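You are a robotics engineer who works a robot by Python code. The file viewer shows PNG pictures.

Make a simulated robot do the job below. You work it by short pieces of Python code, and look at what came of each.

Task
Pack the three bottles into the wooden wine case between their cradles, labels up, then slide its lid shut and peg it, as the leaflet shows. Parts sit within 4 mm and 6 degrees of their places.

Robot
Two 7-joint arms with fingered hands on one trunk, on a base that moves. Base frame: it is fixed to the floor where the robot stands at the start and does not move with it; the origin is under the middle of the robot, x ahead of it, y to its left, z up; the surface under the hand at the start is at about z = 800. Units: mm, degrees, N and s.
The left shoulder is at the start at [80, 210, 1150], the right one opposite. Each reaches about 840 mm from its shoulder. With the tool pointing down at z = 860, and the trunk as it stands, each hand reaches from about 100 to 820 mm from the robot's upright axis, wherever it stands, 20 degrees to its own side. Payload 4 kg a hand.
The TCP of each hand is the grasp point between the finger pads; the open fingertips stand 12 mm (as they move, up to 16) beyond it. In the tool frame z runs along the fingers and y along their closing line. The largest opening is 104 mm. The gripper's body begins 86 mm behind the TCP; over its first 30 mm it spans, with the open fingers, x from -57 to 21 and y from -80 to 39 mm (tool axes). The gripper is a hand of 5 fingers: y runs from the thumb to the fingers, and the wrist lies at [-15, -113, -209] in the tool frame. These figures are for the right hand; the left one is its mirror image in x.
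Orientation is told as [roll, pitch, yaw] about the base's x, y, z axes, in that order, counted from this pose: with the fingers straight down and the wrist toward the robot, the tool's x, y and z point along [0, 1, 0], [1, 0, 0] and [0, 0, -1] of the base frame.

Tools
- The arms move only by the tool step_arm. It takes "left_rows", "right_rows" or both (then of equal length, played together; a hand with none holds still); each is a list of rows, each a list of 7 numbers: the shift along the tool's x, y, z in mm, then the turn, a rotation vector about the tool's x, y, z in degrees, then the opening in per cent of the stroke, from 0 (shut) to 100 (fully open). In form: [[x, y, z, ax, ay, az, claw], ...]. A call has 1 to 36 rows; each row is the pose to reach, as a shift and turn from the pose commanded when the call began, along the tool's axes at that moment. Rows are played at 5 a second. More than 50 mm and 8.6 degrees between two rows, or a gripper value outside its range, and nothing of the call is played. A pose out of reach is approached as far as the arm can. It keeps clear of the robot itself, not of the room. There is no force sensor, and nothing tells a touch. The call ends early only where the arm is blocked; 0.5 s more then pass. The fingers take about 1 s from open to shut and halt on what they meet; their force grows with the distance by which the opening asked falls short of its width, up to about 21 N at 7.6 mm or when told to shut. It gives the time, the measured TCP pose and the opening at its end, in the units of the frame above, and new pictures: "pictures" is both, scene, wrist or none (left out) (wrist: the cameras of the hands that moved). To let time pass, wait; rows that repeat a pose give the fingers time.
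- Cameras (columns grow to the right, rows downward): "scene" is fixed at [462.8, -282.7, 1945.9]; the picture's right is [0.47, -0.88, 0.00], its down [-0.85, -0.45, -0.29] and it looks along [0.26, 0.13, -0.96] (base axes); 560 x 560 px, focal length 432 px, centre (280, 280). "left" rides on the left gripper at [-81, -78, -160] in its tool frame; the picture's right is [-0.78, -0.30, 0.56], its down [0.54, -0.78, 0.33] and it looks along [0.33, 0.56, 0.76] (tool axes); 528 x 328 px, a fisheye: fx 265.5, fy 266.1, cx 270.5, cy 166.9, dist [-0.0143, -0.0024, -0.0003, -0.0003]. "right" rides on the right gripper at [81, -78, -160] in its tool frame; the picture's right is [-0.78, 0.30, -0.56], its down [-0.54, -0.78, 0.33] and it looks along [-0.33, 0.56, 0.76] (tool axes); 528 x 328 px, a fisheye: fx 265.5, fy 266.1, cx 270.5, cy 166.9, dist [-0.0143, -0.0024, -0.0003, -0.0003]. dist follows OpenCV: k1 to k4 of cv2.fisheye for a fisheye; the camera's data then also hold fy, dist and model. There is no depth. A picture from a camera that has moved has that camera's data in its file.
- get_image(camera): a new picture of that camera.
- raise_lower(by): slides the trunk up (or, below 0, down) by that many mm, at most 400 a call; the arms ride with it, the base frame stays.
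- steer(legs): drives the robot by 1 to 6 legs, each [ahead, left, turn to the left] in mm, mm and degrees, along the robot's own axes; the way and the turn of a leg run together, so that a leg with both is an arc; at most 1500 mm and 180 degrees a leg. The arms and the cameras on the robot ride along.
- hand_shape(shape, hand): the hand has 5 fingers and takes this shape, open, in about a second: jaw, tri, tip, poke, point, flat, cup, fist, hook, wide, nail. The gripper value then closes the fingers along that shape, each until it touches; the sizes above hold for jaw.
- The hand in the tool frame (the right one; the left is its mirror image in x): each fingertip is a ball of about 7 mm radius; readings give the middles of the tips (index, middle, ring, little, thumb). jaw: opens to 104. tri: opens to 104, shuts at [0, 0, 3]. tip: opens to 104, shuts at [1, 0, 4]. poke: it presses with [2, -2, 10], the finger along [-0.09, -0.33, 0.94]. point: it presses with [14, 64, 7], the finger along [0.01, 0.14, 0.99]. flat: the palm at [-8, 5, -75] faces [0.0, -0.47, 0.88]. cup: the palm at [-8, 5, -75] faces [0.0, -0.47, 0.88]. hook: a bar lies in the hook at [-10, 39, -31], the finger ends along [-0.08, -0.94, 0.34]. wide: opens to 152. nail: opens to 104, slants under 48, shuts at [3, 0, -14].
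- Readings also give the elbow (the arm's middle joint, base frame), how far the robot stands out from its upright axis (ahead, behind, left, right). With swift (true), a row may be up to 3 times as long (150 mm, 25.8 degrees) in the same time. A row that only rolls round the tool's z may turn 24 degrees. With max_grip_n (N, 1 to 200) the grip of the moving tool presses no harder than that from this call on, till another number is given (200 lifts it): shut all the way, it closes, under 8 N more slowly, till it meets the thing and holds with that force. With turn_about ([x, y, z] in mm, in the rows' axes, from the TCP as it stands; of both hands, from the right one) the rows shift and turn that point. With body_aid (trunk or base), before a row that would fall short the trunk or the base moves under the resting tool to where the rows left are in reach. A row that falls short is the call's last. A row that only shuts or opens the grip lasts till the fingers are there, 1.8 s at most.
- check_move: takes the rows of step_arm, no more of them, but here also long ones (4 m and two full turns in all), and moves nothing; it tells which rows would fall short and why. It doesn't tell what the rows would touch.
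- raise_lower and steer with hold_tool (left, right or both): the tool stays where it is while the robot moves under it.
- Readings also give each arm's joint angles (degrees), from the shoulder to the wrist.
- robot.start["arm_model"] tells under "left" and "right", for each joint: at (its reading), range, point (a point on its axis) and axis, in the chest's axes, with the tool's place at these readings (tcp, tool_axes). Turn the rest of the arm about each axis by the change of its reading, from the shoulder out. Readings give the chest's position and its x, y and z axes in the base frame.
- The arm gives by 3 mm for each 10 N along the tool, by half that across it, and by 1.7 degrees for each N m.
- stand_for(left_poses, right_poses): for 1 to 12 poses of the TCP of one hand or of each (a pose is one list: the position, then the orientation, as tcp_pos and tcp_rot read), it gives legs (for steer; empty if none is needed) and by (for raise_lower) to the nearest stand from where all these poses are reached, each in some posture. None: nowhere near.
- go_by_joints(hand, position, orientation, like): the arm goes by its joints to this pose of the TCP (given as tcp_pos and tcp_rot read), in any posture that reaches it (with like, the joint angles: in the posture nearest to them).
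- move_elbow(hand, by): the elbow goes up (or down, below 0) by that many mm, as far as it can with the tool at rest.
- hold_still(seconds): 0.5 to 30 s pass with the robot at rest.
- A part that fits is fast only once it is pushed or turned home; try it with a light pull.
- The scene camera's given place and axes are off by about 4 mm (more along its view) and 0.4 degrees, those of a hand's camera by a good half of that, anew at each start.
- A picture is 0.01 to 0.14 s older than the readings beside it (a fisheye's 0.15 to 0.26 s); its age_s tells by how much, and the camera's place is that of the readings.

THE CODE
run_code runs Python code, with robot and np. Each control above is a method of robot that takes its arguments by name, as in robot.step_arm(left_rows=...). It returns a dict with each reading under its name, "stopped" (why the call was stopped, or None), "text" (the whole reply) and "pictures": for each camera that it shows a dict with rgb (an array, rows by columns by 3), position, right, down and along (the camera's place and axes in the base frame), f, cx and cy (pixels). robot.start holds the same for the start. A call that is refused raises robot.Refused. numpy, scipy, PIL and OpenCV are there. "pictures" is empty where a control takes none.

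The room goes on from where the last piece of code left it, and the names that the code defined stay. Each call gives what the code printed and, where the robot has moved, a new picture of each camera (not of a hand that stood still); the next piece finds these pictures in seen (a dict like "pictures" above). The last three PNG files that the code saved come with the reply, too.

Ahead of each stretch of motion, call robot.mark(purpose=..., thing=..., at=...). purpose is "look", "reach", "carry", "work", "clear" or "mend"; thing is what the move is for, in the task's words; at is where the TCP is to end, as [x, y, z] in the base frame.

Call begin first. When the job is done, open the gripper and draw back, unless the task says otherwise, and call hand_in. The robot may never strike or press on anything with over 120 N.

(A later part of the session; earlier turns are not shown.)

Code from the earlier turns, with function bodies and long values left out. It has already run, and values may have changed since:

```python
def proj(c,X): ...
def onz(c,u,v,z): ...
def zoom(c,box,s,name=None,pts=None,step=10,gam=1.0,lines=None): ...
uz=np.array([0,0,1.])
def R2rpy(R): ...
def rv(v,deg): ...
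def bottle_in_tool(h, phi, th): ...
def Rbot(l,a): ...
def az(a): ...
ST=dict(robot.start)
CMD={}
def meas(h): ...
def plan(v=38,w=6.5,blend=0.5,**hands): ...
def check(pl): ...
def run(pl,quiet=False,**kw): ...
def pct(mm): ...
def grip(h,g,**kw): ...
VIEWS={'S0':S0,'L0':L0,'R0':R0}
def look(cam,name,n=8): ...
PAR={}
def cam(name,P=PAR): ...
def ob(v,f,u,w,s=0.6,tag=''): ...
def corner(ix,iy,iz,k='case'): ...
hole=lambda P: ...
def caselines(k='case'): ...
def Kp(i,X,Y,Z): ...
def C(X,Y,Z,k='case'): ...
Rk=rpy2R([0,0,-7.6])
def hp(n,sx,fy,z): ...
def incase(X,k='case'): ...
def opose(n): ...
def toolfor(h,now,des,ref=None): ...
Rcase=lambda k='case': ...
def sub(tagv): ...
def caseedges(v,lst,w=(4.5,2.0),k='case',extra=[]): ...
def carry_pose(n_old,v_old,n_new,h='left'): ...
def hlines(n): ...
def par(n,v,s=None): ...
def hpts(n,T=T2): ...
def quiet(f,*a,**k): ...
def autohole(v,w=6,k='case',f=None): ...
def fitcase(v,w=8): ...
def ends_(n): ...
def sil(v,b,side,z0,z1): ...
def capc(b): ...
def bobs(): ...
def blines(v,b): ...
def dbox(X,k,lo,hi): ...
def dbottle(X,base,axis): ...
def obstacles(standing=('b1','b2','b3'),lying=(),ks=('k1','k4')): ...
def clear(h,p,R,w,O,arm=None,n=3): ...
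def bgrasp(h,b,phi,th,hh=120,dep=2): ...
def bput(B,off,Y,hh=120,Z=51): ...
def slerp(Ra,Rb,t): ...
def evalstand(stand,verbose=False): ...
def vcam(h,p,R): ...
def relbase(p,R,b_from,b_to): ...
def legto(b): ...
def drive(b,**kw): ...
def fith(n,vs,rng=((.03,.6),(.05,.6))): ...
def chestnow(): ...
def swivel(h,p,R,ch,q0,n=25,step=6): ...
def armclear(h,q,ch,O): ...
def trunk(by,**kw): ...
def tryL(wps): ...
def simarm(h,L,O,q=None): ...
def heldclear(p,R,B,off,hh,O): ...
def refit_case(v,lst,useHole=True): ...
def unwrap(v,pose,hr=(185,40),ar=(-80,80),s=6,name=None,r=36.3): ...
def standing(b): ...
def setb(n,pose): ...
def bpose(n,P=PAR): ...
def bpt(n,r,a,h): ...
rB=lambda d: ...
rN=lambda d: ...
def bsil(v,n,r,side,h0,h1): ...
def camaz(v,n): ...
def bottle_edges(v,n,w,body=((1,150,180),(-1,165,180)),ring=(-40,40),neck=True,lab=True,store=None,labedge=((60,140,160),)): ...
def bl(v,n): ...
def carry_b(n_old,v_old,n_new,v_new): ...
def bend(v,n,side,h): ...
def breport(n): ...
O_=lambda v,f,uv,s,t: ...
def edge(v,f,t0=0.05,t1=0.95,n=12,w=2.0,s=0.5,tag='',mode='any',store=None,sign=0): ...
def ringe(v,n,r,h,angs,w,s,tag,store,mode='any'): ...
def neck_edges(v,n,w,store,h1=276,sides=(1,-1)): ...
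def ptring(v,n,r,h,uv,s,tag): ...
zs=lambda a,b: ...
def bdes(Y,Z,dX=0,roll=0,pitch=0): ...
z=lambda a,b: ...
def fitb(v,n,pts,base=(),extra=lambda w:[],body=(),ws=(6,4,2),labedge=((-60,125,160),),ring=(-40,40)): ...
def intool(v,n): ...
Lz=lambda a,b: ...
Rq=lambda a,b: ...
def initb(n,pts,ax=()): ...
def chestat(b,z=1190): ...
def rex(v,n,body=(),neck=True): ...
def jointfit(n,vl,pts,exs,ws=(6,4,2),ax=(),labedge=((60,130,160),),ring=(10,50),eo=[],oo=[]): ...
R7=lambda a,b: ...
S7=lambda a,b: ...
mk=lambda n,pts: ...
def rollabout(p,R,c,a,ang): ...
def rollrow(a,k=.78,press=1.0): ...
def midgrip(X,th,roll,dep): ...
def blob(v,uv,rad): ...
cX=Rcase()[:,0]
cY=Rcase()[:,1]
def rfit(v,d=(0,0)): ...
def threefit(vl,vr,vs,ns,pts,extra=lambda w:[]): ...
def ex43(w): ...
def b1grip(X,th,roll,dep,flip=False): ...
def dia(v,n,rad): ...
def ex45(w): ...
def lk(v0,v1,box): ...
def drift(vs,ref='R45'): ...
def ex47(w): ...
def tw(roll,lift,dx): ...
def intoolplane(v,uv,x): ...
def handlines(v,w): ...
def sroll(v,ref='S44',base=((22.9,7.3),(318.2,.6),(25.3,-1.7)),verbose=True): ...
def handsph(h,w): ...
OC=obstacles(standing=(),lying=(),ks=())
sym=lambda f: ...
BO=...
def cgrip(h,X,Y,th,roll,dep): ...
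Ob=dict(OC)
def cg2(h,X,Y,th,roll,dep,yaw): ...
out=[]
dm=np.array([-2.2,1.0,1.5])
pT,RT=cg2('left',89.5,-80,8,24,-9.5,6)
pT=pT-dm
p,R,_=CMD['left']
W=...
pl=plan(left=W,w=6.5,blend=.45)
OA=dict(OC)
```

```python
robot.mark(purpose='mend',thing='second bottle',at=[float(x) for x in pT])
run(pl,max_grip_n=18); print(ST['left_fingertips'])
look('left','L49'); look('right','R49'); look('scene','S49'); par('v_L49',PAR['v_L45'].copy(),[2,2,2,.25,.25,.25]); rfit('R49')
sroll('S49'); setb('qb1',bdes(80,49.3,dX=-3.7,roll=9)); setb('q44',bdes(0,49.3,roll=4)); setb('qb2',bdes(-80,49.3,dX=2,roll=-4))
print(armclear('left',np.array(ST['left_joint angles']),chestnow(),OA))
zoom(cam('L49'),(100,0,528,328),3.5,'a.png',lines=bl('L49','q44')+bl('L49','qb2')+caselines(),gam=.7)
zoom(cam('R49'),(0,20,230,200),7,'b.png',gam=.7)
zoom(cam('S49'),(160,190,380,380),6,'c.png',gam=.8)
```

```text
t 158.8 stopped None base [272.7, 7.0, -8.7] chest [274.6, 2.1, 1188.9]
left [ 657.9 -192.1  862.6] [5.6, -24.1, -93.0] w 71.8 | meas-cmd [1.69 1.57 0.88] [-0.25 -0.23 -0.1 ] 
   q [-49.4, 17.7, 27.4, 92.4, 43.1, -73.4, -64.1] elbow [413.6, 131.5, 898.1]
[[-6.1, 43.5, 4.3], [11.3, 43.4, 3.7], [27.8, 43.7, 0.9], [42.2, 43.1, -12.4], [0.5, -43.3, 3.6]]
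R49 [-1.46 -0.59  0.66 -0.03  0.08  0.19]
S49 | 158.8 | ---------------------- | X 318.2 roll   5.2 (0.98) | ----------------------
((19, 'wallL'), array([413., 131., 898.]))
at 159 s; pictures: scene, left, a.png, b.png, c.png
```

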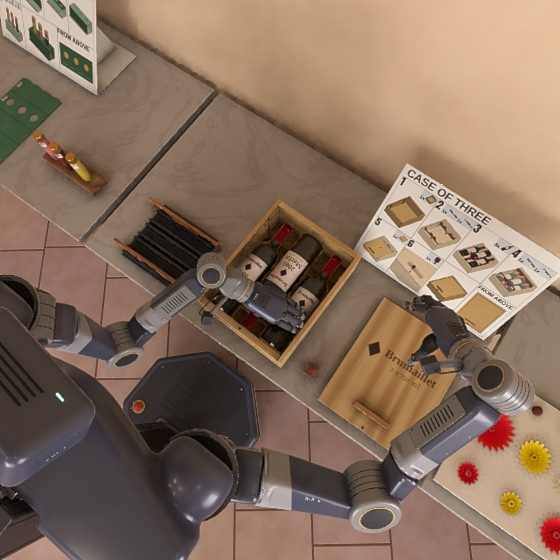

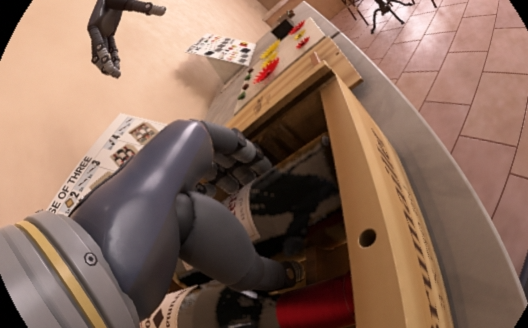

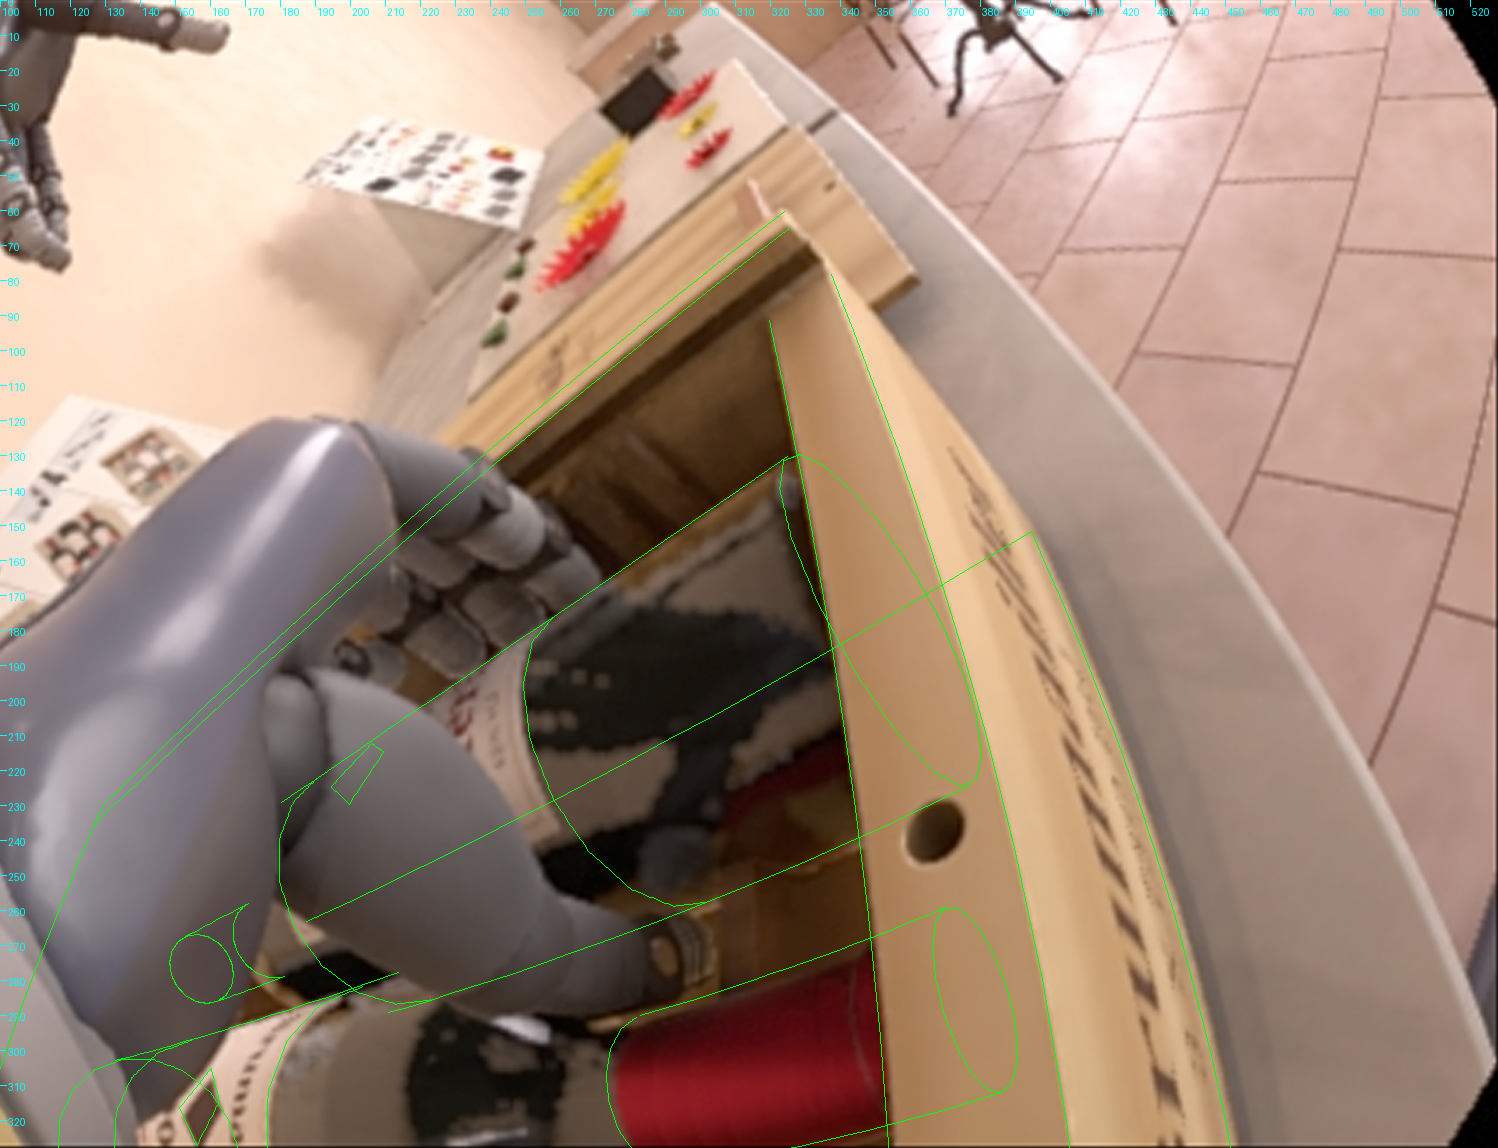

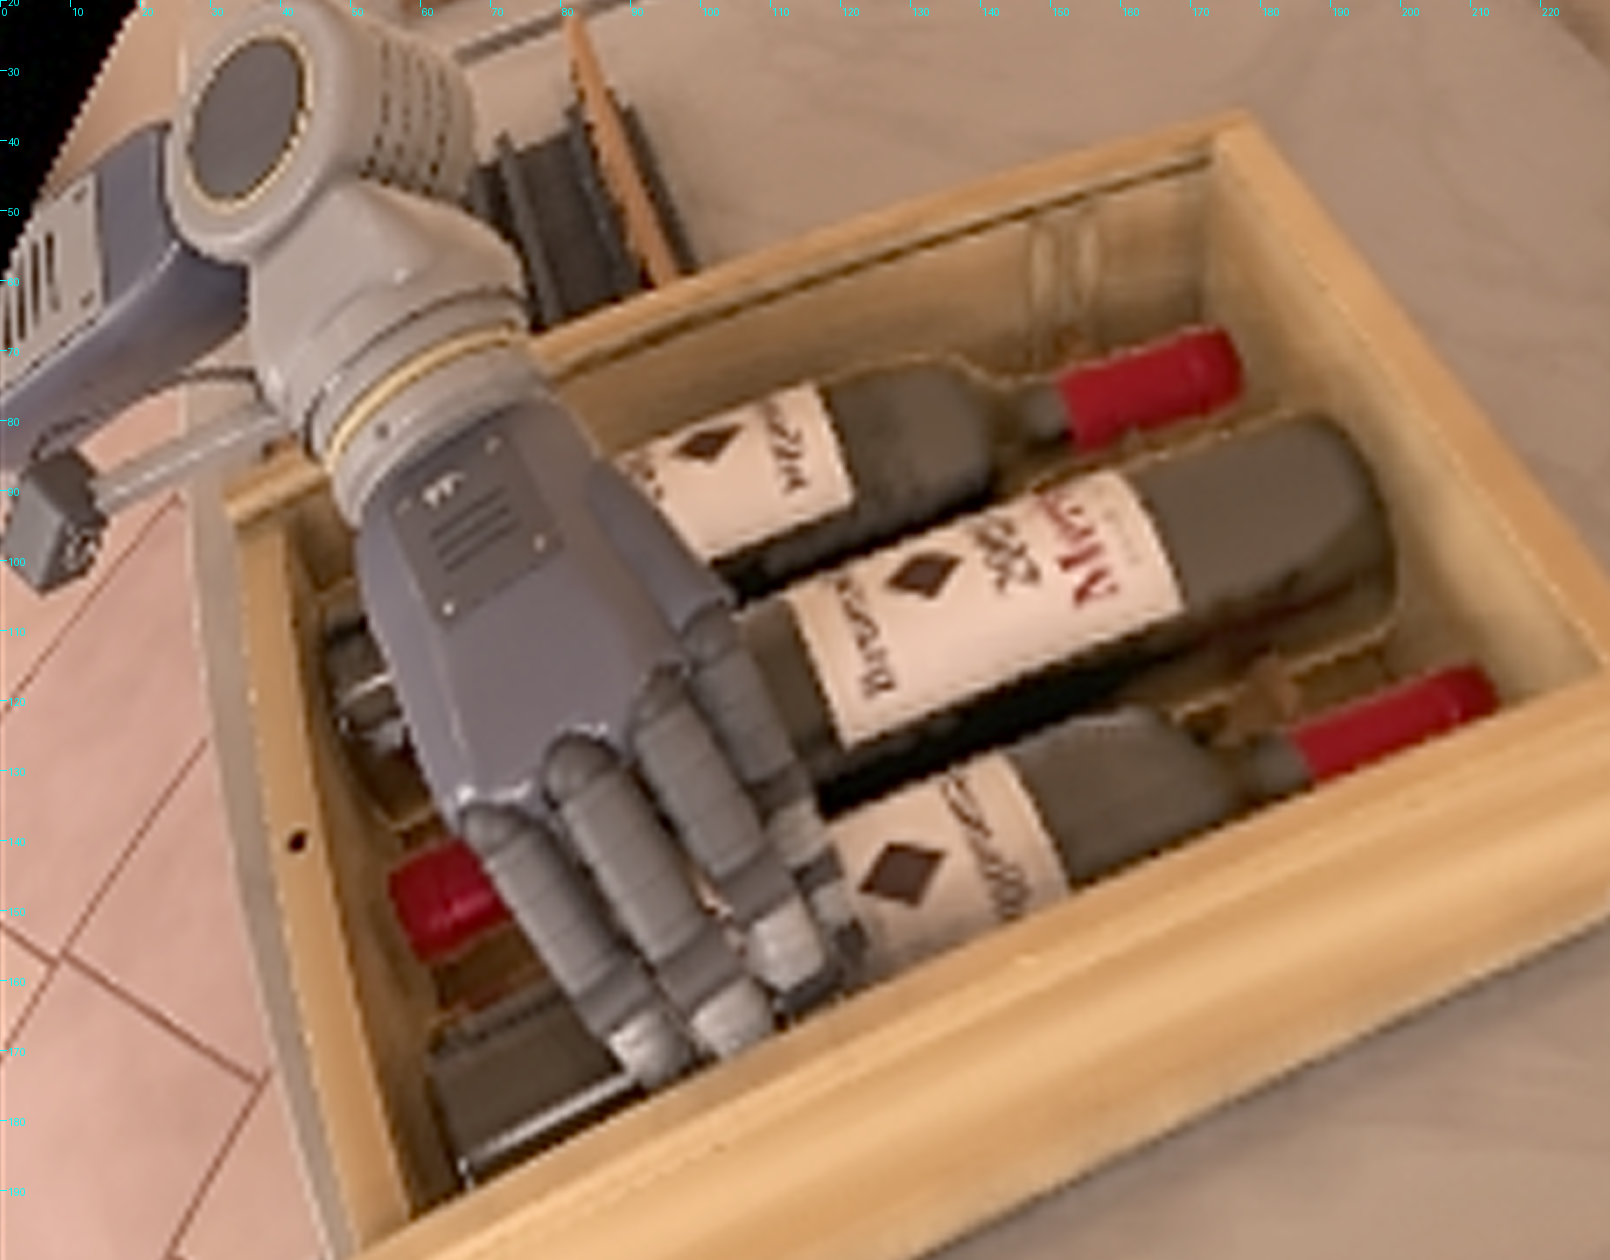

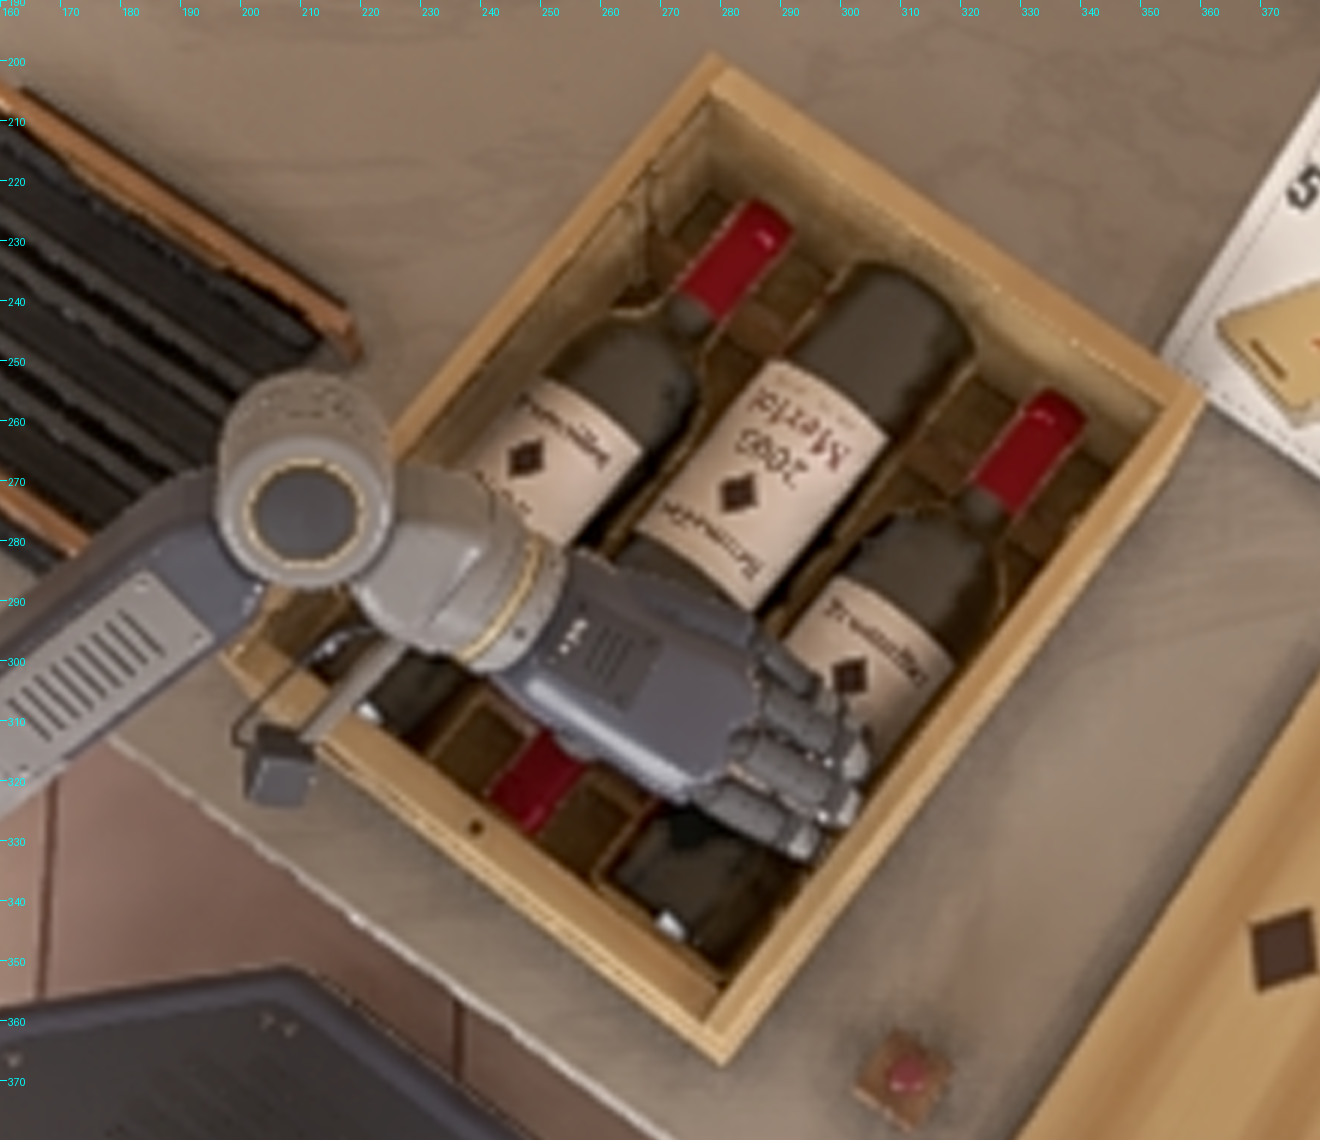

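```python
p,R,_=CMD['left']; dm=meas('left')[0]-p+PAR['v_L49'][:3]; c=C(89.5,-80.2,49.3)-dm; print(dm,R.T@(c-p))
grip('left',0); print(ST['left_fingertips'])
L=[rollabout(p,R,c,cX,-a)+(0,) for a in (1.5,4,6.5,7.8)]
robot.mark(purpose='mend',thing='second bottle',at=[float(x) for x in L[-1][0]])
run({'left':L}); print(ST['left_fingertips'])
look('right','R50'); look('scene','S50'); rfit('R50')
def droll(v):
    out=[]; c=cam(v)
    for Y,X in((80,149),(0,190.5),(-80,152.5)):
        uv=blob(v,proj(c,C(X,Y+(3 if Y>0 else 0),85.6)),4.3); q=incase(onz(c,*uv,PAR['zt']+85.4)); x=VIEWS[v]['rgb'].astype(float).mean(2); i,j=int(round(uv[1])),int(round(uv[0]))
        out.append('X %.1f roll %5.1f (%d/%d)'%(q[0]-(127.5 if Y else -127.5),np.degrees(np.arcsin(np.clip((q[1]-Y)/36.3,-1,1))),x[i,j],np.percentile(x[i-5:i+6,j-5:j+6],60)))
    print(v,*out,sep=' | ')
for v in('S44','S48','S49','S50'): droll(v)
zoom(cam('R50'),(0,20,230,200),7,'b.png',lines=bl('R50','qb2'),gam=.7)
zoom(cam('S50'),(160,190,380,380),6,'c.png',gam=.8)
```

```text
[-2.58  3.57  2.53] [-1.03  2.1  14.8 ]
t 159.9 stopped None base [272.7, 7.0, -8.7] chest [274.5, 2.0, 1188.9]
left [ 657.5 -192.6  863.1] [5.6, -24.0, -93.0] w 64.1 | meas-cmd [1.29 1.07 1.38] [-0.15 -0.23 -0.1 ] 
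   q [-49.4, 17.9, 27.3, 92.3, 43.0, -73.5, -63.9] elbow [413.3, 130.8, 900.0]
[[-5.8, 40.0, 3.5], [11.3, 40.9, 3.8], [28.5, 40.3, 1.6], [42.0, 35.8, -10.8], [-0.4, -38.9, 2.7]]
t 161.1 stopped None base [272.7, 7.0, -8.7] chest [274.6, 2.1, 1188.9]
left [ 656.2 -190.5  863.6] [4.7, -31.4, -92.6] w 62.1 | meas-cmd [-0.28  1.54  3.06] [ 0.19 -0.36 -0.08] 
   q [-48.8, 14.6, 29.3, 90.9, 53.4, -69.7, -70.0] elbow [403.7, 144.8, 893.9]
[[-5.8, 40.0, 3.5], [11.3, 40.9, 3.8], [27.9, 39.0, 0.2], [42.9, 37.2, -12.0], [-0.4, -38.9, 2.7]]
R50 [-1.31  0.06  0.86  0.03  0.08  0.15]
S44 | X 23.4 roll   9.0 (25/118) | X 318.2 roll   1.3 (33/146) | X 26.3 roll  -1.8 (35/155)
S48 | X 20.4 roll  10.7 (24/110) | X 318.4 roll   5.2 (31/130) | X 26.7 roll  -4.2 (36/156)
S49 | X 20.2 roll   9.6 (27/114) | X 317.9 roll   5.6 (30/136) | X 25.8 roll  -5.6 (26/101)
S50 | X 20.3 roll   8.5 (25/107) | X 317.9 roll   5.6 (31/141) | X 26.4 roll   1.0 (23/102)
at 165 s; pictures: scene, left, b.png, c.png
```

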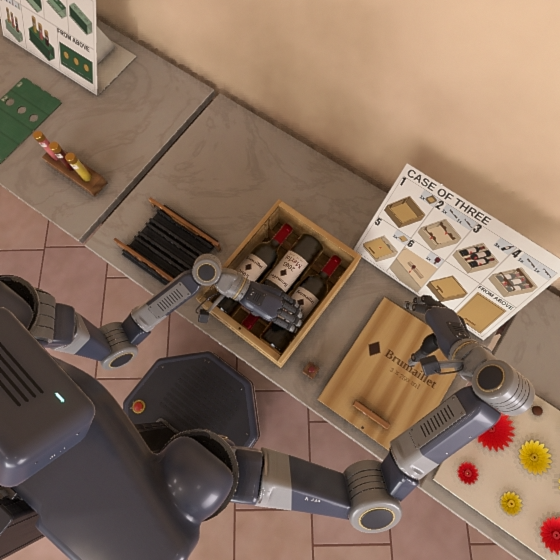

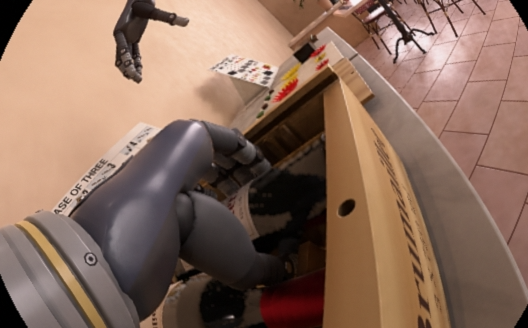

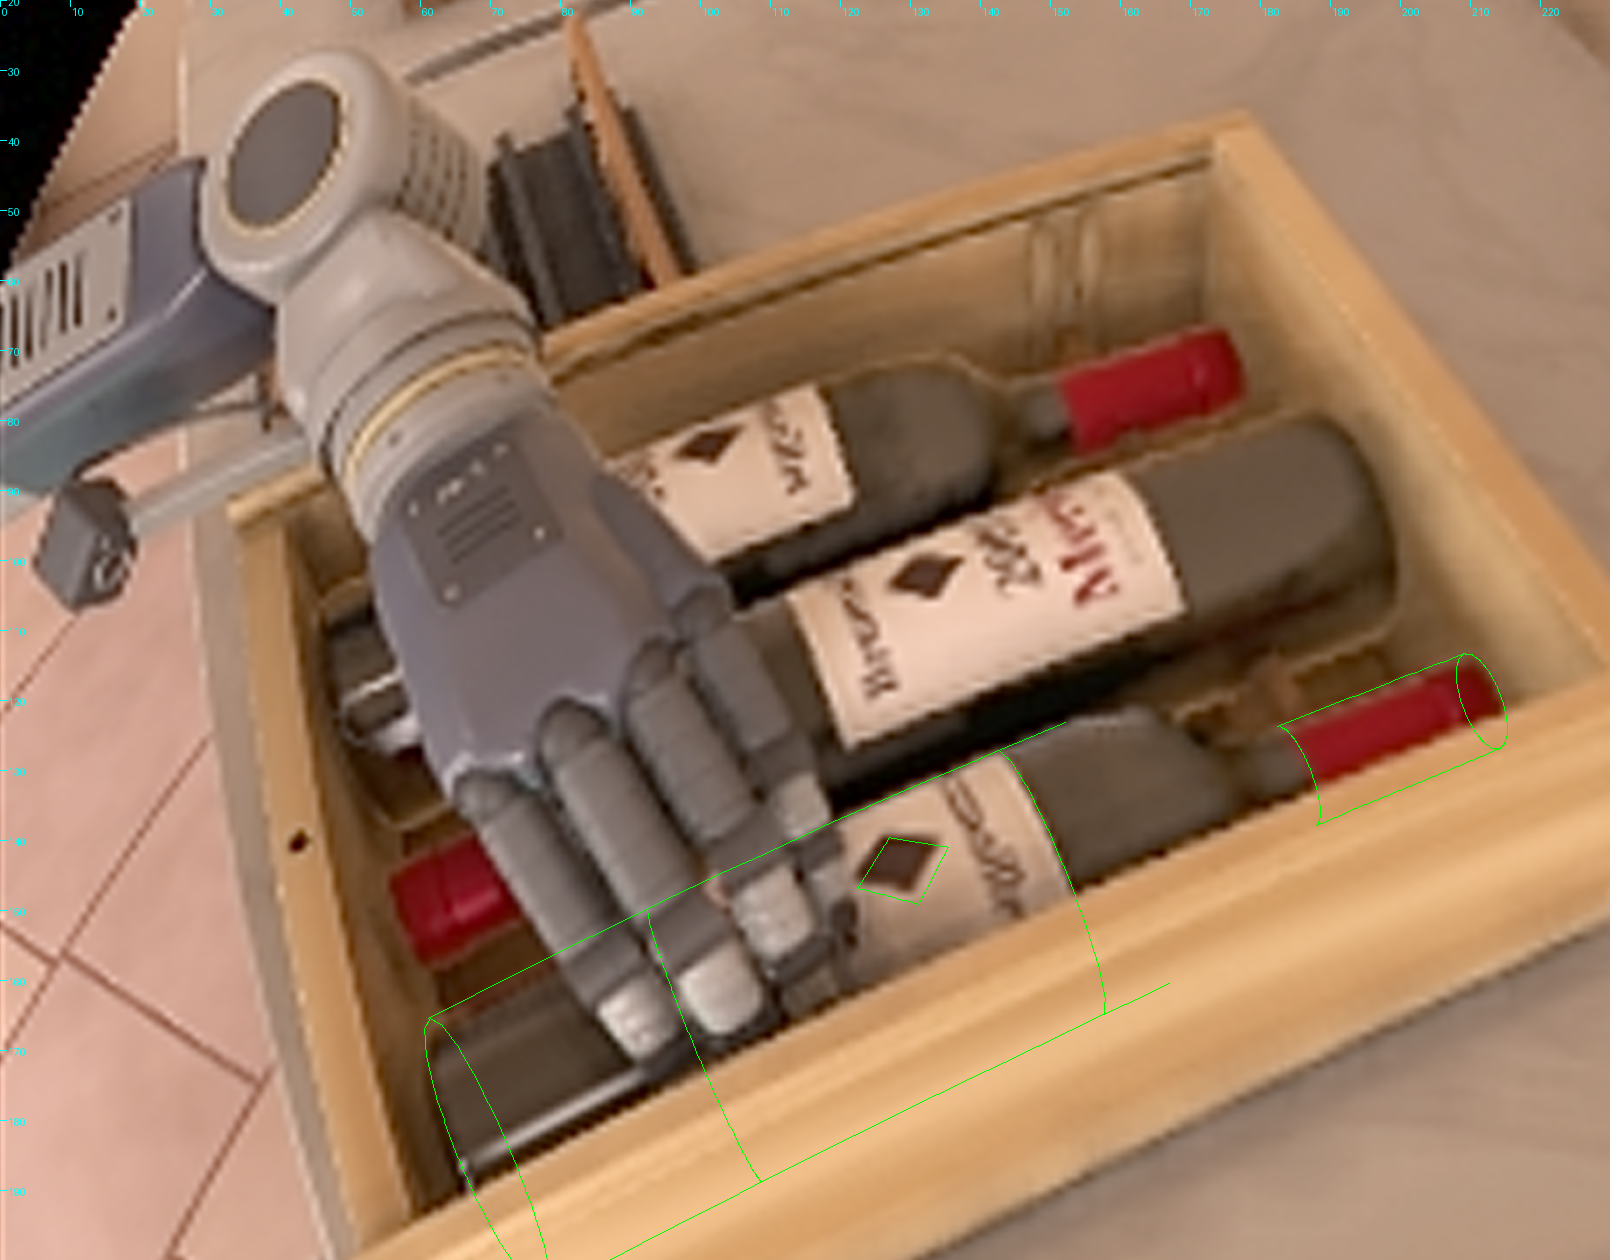

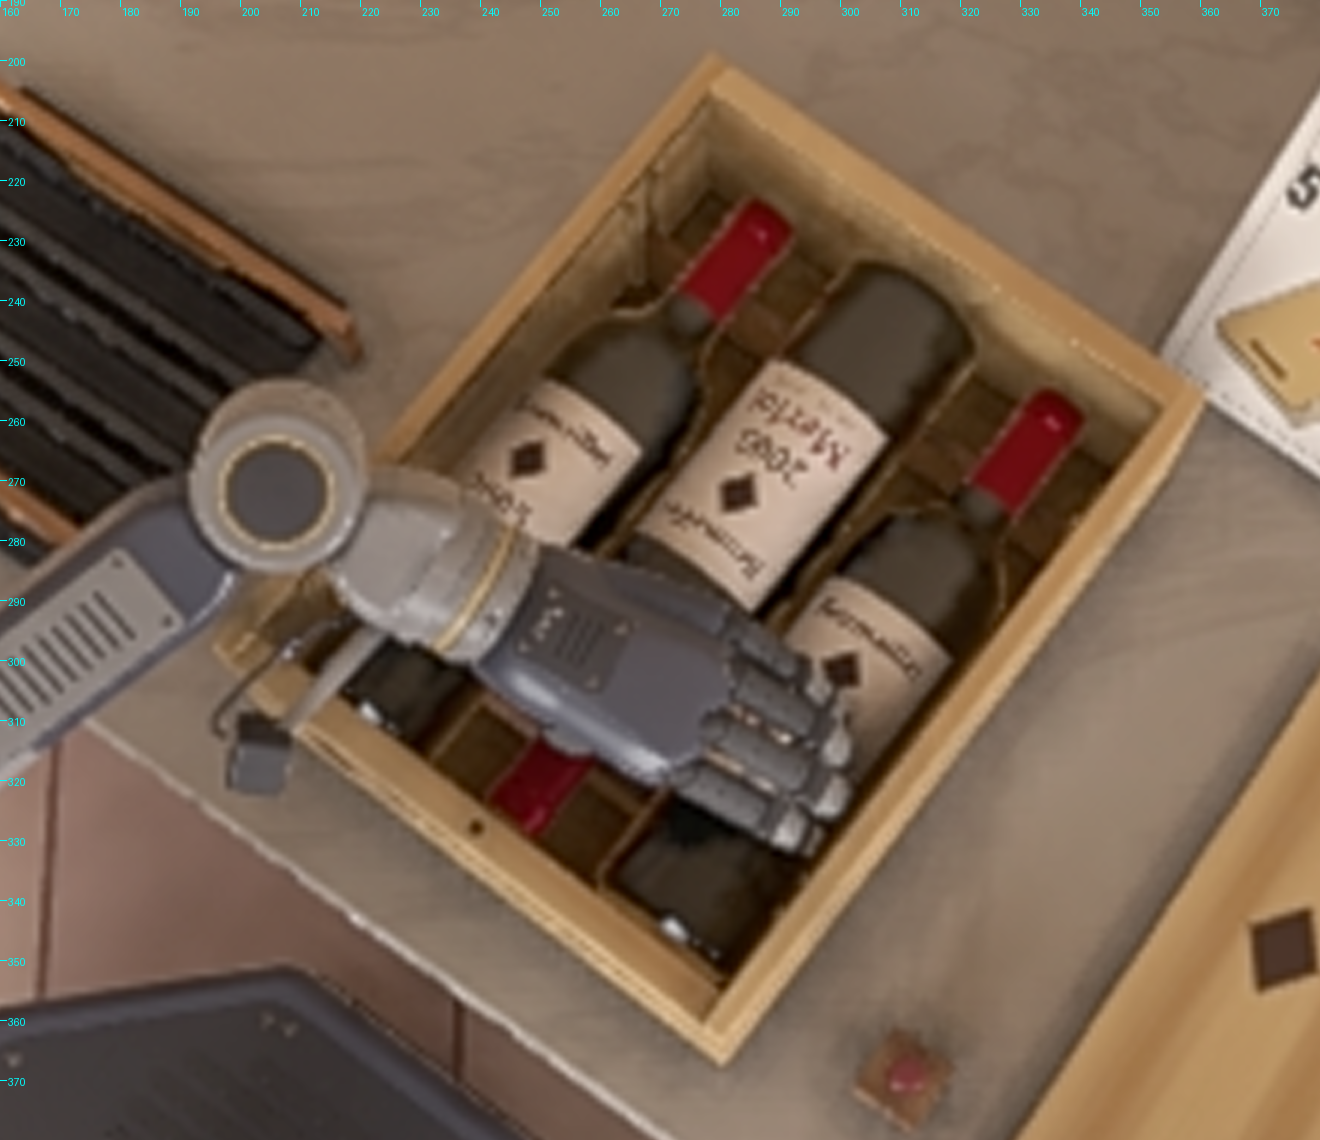

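```python
p,R,_=CMD['left']
pPark=Kp(4,0,0,135)+[113,17,0]
WL=[(p-R[:,2]*14,R,pct(72),9),(p-R[:,2]*62+uz*12,R,pct(72),24),(C(130,110,165),slerp(R,Rk,.45),pct(50),40),(pPark,Rk,pct(28),40)]
dmr=np.array([-.5,-.5,.5])
pU,RU=cg2('right',88.5,80,8,-23,-9.5,-6); pU=pU-dmr; print(pU,R2rpy(RU))
pr,Rr,_=CMD['right']
WR=[(pr+[-10,25,-5],slerp(Rr,RU,.1),95,7),(C(105,-150,205),slerp(Rr,RU,.6),85,30),(pU-RU[:,2]*75+uz*12,RU,pct(73),30),(pU-RU[:,2]*40,RU,pct(73),14)]
CMD['left']=(p,R,pct(71))
pl=plan(left=WL,right=WR,w=6.5,blend=.5); check(pl)
def hh(a,b):
    A=handsph('left',a[2]); B=handsph('right',b[2]); XA=a[0]+A[:,:3]@a[1].T; XB=b[0]+B[:,:3]@b[1].T
    return round(float((np.linalg.norm(XA[:,None]-XB[None],axis=2)-A[:,3,None]-B[None,:,3]).min()))
OA=dict(OC); OA.update(BO); OA.update({k:v for k,v in obstacles(standing=()).items() if k in('k1','k4')})
print([hh(a,b) for a,b in zip(pl['left'],pl['right'])])
simarm('left',pl['left'],OA); q=simarm('right',pl['right']+[(pU,RU,70),cg2('right',91,80,8,-34,-9.5,-6)+(66,)],OA)
CMD['left']=(p,R,0)
```

```text
[677.9 -44.1 862.8] [ -5.46 -22.87  74.13]
23 rows: every row is in reach
left fingertips at the last pose, as now bent (base frame): [[934.0, 195.0, 934.0], [937.0, 211.0, 934.0], [938.0, 227.0, 938.0], [938.0, 243.0, 950.0], [858.0, 211.0, 935.0]]
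right fingertips at the last pose, as now bent (base frame): [[679.0, -3.0, 919.0], [696.0, -6.0, 920.0], [710.0, -11.0, 925.0], [720.0, -28.0, 940.0], [655.0, -108.0, 875.0]]
[253, 247, 240, 231, 221, 202, 183, 167, 153, 141, 135, 132, 133, 141, 153, 165, 152, 146, 152, 169, 188, 202, 205]
0 [-48.  15.  29.  90.  54. -69. -70.] e0 elb [406. 144. 895.] (4, 'wallL') (-1.9, 'b2', 5)
3 [-46.  15.  29.  95.  53. -74. -66.] e0 elb [409. 144. 895.] (27, 'wallL') (4.7, 'b3', 21)
6 [-43.  16.  29. 105.  49. -81. -56.] e0 elb [414. 144. 895.] (65, 'wallL') (30.7, 'b3', 20)
9 [-38.  16.  31. 114.  40. -86. -42.] e0 elb [420. 145. 896.] (96, 'wallL') (36.6, 'b1', 20)
12 [-29.  20.  27. 118.  29. -93. -31.] e0 elb [444. 140. 901.] (108, 'wallL') (35.0, 'wallL', 20)
15 [-13.  25.  20. 112.  22. -96. -25.] e0 elb [482. 153. 910.] (94, 'k1') (57.9, 'wallL', 0)
18 [ -0.  32.  13. 102.  13. -95. -20.] e0 elb [522. 173. 925.] (75, 'k1') (91.8, 'k4', 20)
21 [  6.  40.  11.  88.   3. -92. -15.] e0 elb [560. 188. 947.] (67, 'k1') (111.4, 'k4', 20)
22 [  7.  41.  10.  87.   3. -92. -15.] e0 elb [562. 189. 949.] (67, 'k1') (112.6, 'k4', 20)
0 [ 64.  81. -54.  63. 100. -96. -27.] e0 elb [ 393. -502. 1131.] (290, 'table') (215.8, 'wallR', 0)
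3 [ 68.  84. -63.  68. 109. -90. -29.] e0 elb [ 369. -510. 1147.] (304, 'wallR') (203.9, 'wallR', 0)
6 [ 73.  77. -64.  82. 110. -85. -31.] e0 elb [ 346. -506. 1115.] (290, 'table') (160.3, 'wallR', 0)
9 [ 76.  66. -67.  98. 107. -80. -36.] e0 elb [ 328. -488. 1062.] (252, 'table') (111.9, 'wallR', 5)
12 [ 74.  57. -72. 108. 101. -74. -40.] e0 elb [ 334. -466. 1022.] (216, 'table') (58.2, 'wallR', 20)
15 [ 66.  51. -78. 112.  91. -66. -41.] e0 elb [ 360. -443.  996.] (160, 'wallR') (53.1, 'b2', 20)
18 [ 58.  45. -83. 111.  83. -59. -44.] e0 elb [ 387. -417.  976.] (107, 'wallR') (41.8, 'b3', 20)
21 [ 58.  40. -87. 107.  80. -57. -49.] e0 elb [ 380. -401.  960.] (75, 'wallR') (14.1, 'wallL', 0)
24 [ 64.  30. -90.  96.  92. -55. -72.] e0 elb [ 345. -363.  928.] (12, 'wallR') (-2.2, 'b1', 5)
at 169 s; pictures: scene
```

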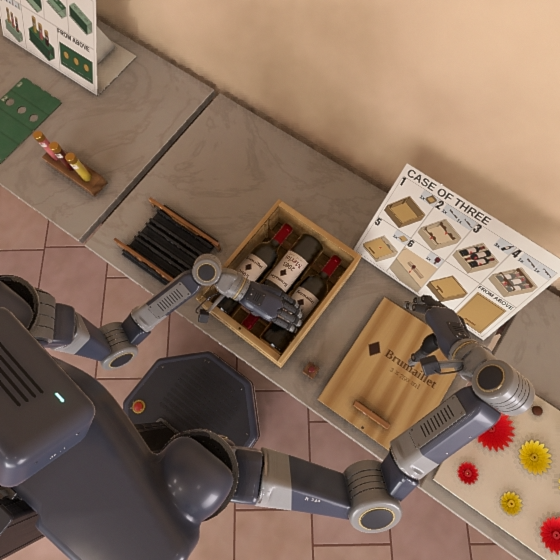

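```python
robot.mark(purpose='clear',thing='second bottle',at=[float(x) for x in pPark])
grip('left',pct(71),quiet=True)
robot.mark(purpose='mend',thing='first bottle',at=[float(x) for x in WR[-1][0]])
run(pl)
look('left','L51'); look('right','R51'); look('scene','S51'); droll('S51')
par('v_R51',np.zeros(6),[2,2,2,.25,.25,.25]); setb('q44',bdes(0,49.3,roll=5)); setb('qb2',bdes(-80,49.3,dX=2,roll=1))
zoom(cam('R51'),(0,0,428,328),3.5,'a.png',lines=bl('R51','q44')+bl('R51','qb1')+caselines(),gam=.7)
zoom(cam('S51'),(160,190,380,380),6,'c.png',gam=.8)
```

```text
t 176.0 stopped None base [272.7, 7.0, -8.7] chest [274.9, 2.9, 1190.0]
left [895.3 204.4 937.6] [0.1, -0.1, -8.2] w 28.7 | meas-cmd [ 1.58 -2.07  0.37] [ 0.09 -0.11 -0.6 ] 
   q [-10.5, 45.4, 35.9, 88.0, -10.5, -91.1, -27.6] elbow [569.2, 121.0, 968.0]
right [670.3 -56.2 900.4] [-5.5, -22.8, 74.2] w 72.5 | meas-cmd [0.3  1.74 0.91] [-0.07 -0.02  0.06] 
   q [52.8, 24.9, -71.4, 107.1, 70.1, -71.5, -53.8] elbow [361.7, -330.5, 916.2]
S51 | X 14.8 roll   4.8 (39/44) | X 317.9 roll   7.1 (30/146) | X 26.4 roll   5.4 (30/138)
at 176 s; pictures: scene, right, left, a.png, c.png
```

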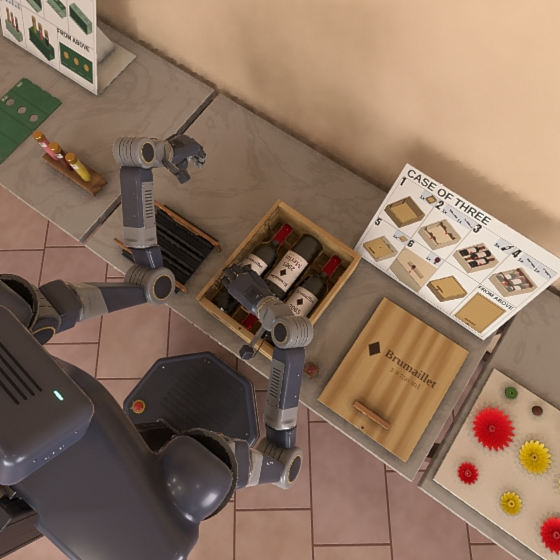

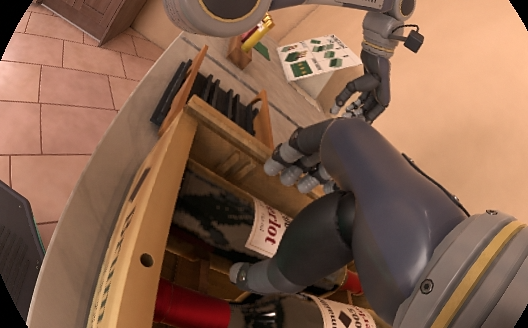

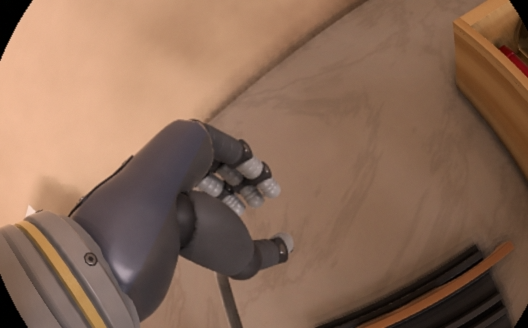

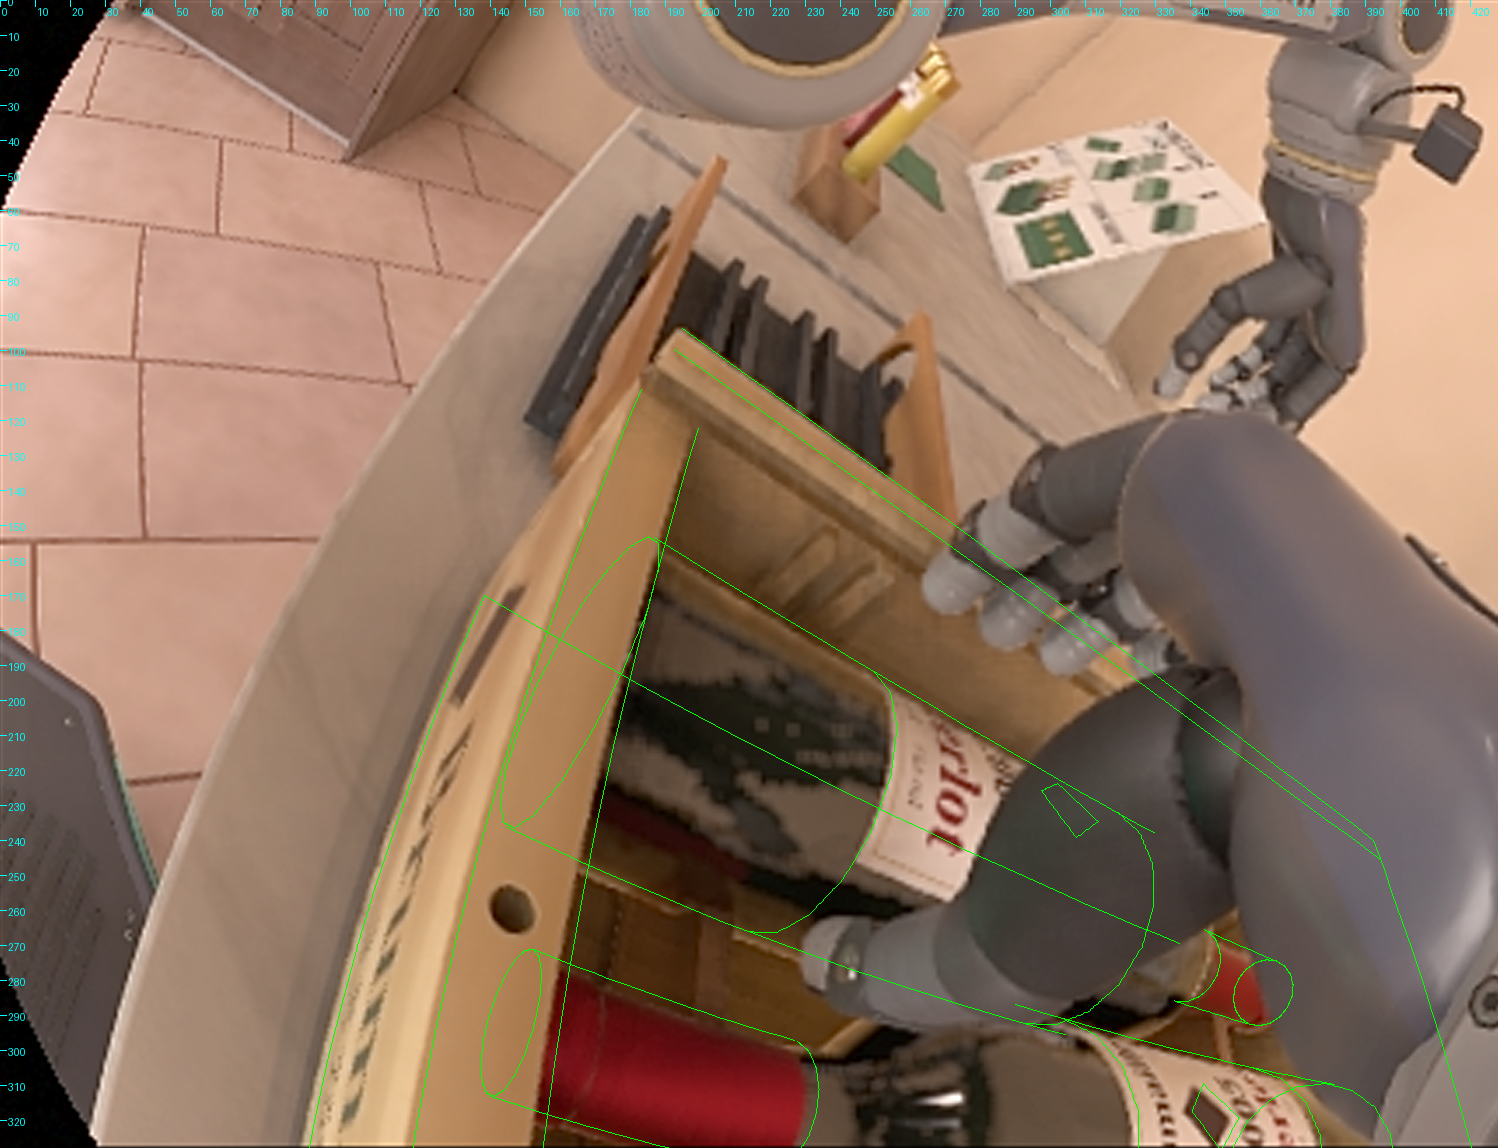

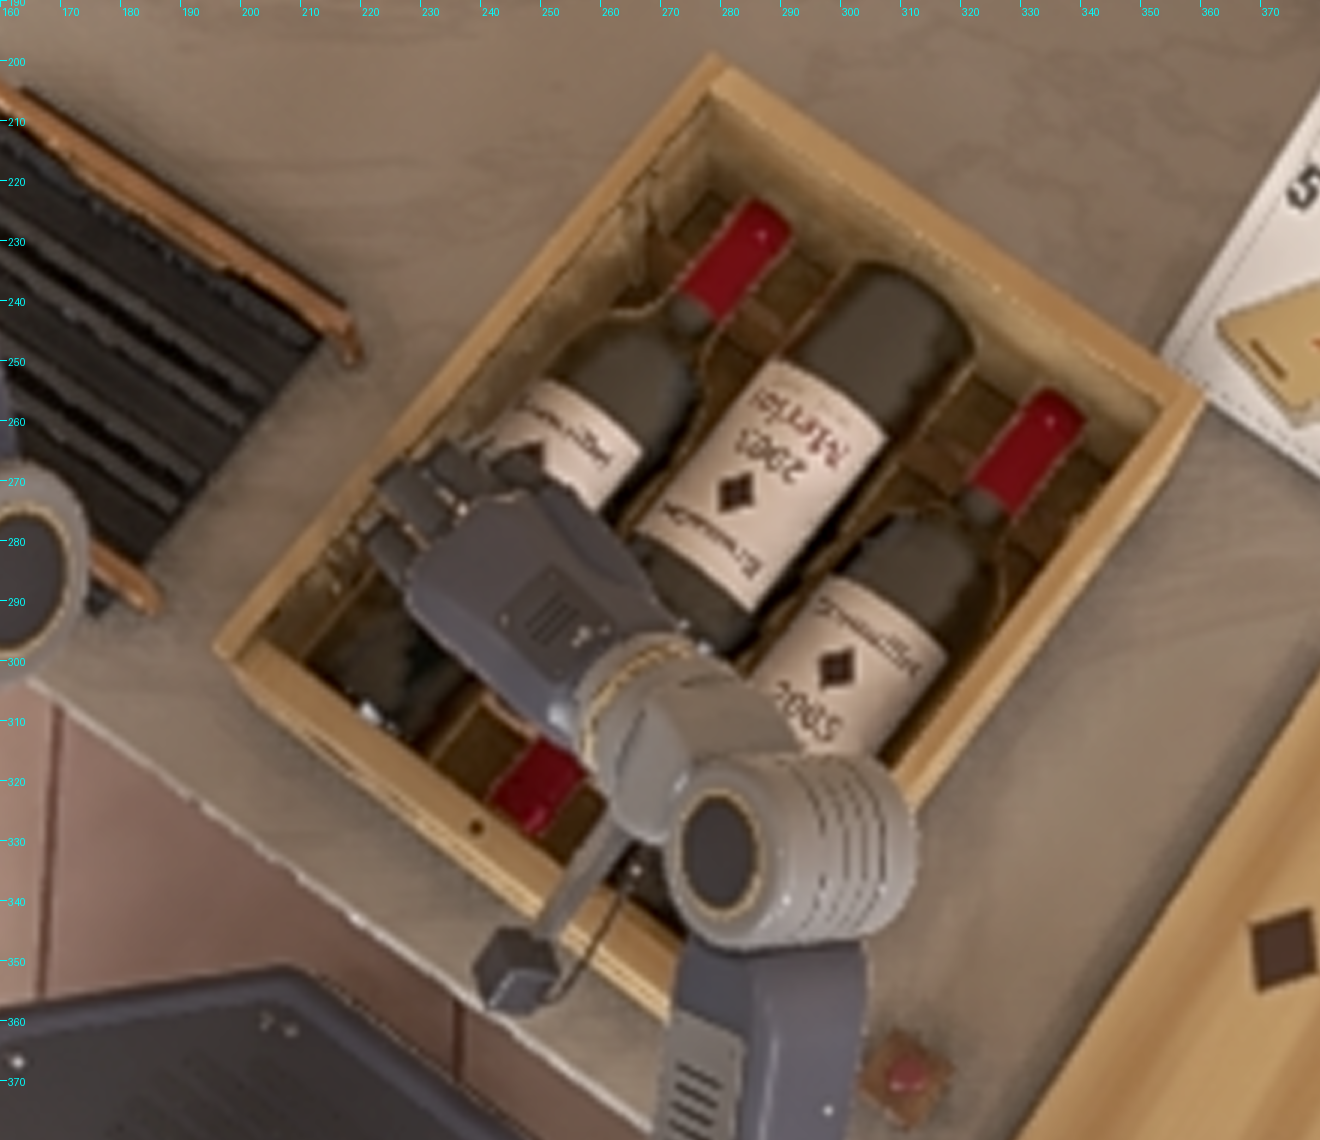

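```python
def shiftY(v,ref,X,Y,Z,n=5):
    c=cam(ref); u=proj(c,C(X,Y,Z)); J=np.c_[proj(c,C(X+1,Y,Z))-u,proj(c,C(X,Y+1,Z))-u]
    i,j=np.round(u).astype(int); d,cc=lk(ref,v,(i-n,j-n,i+n+1,j+n+1)); m=np.linalg.solve(J,d)
    return '%5.1f'%m[1] if cc>.9 else '  -  '
for v in ['S30','S35','S38','S41','S43','S44','S45','S46','S47','S48','S49','S50','S51']:
    print(v,'b2 neck',shiftY(v,'S45',295,-80,60,6),'base glint',shiftY(v,'S45',30,-84,82,4),'label',shiftY(v,'S45',170,-80,85,7),
      '| b3 neck',shiftY(v,'S45',55,0,60,6),'glint',shiftY(v,'S45',115,-3,75,6),'base',shiftY(v,'S45',305,-10,75,9),'label',shiftY(v,'S45',172,0,85,7),
      '| b1 base glint',shiftY(v,'S45',28,76,82,4),'label',shiftY(v,'S45',165,80,85,7))
```

```text
S30 b2 neck   -   base glint   -   label   -   | b3 neck   -   glint   -   base   -   label   -   | b1 base glint   0.5 label  -2.8
S35 b2 neck   -   base glint   1.2 label   2.3 | b3 neck   -   glint   -   base   -   label   -   | b1 base glint   -   label   -  
S38 b2 neck   -   base glint   1.2 label   2.1 | b3 neck   -   glint   -   base   -   label   -   | b1 base glint   0.4 label   -  
S41 b2 neck  -0.0 base glint  -0.1 label  -0.6 | b3 neck  -0.4 glint  -0.3 base  -0.5 label   -   | b1 base glint   0.6 label   -  
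S43 b2 neck   -   base glint  -0.0 label  -0.0 | b3 neck  -0.4 glint  -0.4 base   -   label  -8.1 | b1 base glint   0.4 label  -1.5
S44 b2 neck  -0.3 base glint  -0.2 label  -0.6 | b3 neck  -0.2 glint   0.0 base   -   label  -1.1 | b1 base glint   0.3 label  -0.4
S45 b2 neck  -0.0 base glint  -0.0 label  -0.0 | b3 neck  -0.0 glint  -0.0 base  -0.0 label  -0.0 | b1 base glint  -0.0 label  -0.0
S46 b2 neck  -0.0 base glint  -0.0 label  -1.0 | b3 neck  -0.4 glint  -0.2 base   0.2 label   0.7 | b1 base glint   0.6 label   0.0
S47 b2 neck  -0.1 base glint   0.0 label  -1.0 | b3 neck  -0.3 glint  -0.8 base  -1.1 label  -0.4 | b1 base glint   0.8 label   0.1
S48 b2 neck   0.5 base glint   0.0 label  -1.6 | b3 neck  -0.4 glint   0.0 base   0.4 label   1.4 | b1 base glint   1.4 label   0.6
S49 b2 neck   0.5 base glint   0.1 label  -1.9 | b3 neck   -   glint   -   base   0.5 label   1.9 | b1 base glint   -   label   0.4
S50 b2 neck   -   base glint  -2.2 label   1.6 | b3 neck   -   glint   -   base   0.5 label   1.7 | b1 base glint   -   label  -0.2
S51 b2 neck   0.5 base glint   -   label   3.6 | b3 neck   -   glint   -   base   0.6 label   2.7 | b1 base glint   0.8 label   -
at 176 s; pictures: none, as the robot has not moved
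```

```python
Rz_=lambda a,b:(a/3.5,b/3.5)
ob('R51',hole,*Rz_(512,908)); ob('R51',corner(0,1,1),*Rz_(680,327))
caseedges('R51',[('inF',.42,.9,'lum'),('topL',.02,.2,'sat'),('botF',.45,.9,'sat')],w=(5,3,2))
pr,Rr,_=CMD['right']; dmr=meas('right')[0]-pr+PAR['v_R51'][:3]; print(dmr)
pU,RU=cg2('right',88.5,80.5,8,-23,-9,-6); pU=pU-dmr
pl=plan(right=[(pU-RU[:,2]*22,RU,pct(73),14),(pU,RU,pct(73),8)],blend=.4); check(pl)
robot.mark(purpose='mend',thing='first bottle',at=[float(x) for x in pU])
run(pl,max_grip_n=18); print(ST['right_fingertips'],armclear('right',np.array(ST['right_joint angles']),chestnow(),OA))
look('right','R52'); look('scene','S52'); par('v_R52',PAR['v_R51'].copy(),[2,2,2,.25,.25,.25])
zoom(cam('R52'),(0,0,428,328),3.5,'a.png',lines=bl('R52','q44')+bl('R52','qb1')+caselines(),gam=.7)
zoom(cam('S52'),(160,190,380,380),6,'c.png',gam=.8)
```

```text
rms 0.37880217752971074
rms 0.37201582665489685
R51 inF edge mean 0.05 sd 0.08 n 5
R51 topL edge mean -0.01 sd 0.09 n 12
R51 botF edge mean -0.01 sd 0.07 n 4
rms 0.36964514034636575
R51 [ 1.36  0.09  0.34 -0.07  0.01  0.14]
[1.65 1.82 1.25]
6 rows: every row is in reach
right fingertips at the last pose, as now bent (base frame): [[681.0, -3.0, 875.0], [697.0, -8.0, 876.0], [712.0, -14.0, 882.0], [725.0, -22.0, 897.0], [665.0, -83.0, 842.0]]
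t 177.7 stopped None base [272.7, 6.8, -8.7] chest [273.8, 1.3, 1190.1]
right [676.4 -47.7 864.2] [-5.7, -23.7, 73.9] w 71.6 | meas-cmd [ 0.55 -1.96  2.6 ] [ 0.74 -0.44 -0.32] 
   q [53.5, 20.2, -73.4, 101.9, 68.3, -68.2, -60.6] elbow [348.4, -311.2, 908.3]
[[5.9, 42.5, 4.3], [-10.6, 41.0, 3.3], [-26.6, 43.8, 0.2], [-43.4, 45.9, -14.9], [0.0, -45.6, 2.9]] ((26, 'wallR'), array([ 348., -312.,  907.]))
at 178 s; pictures: scene, right, a.png, c.png
```

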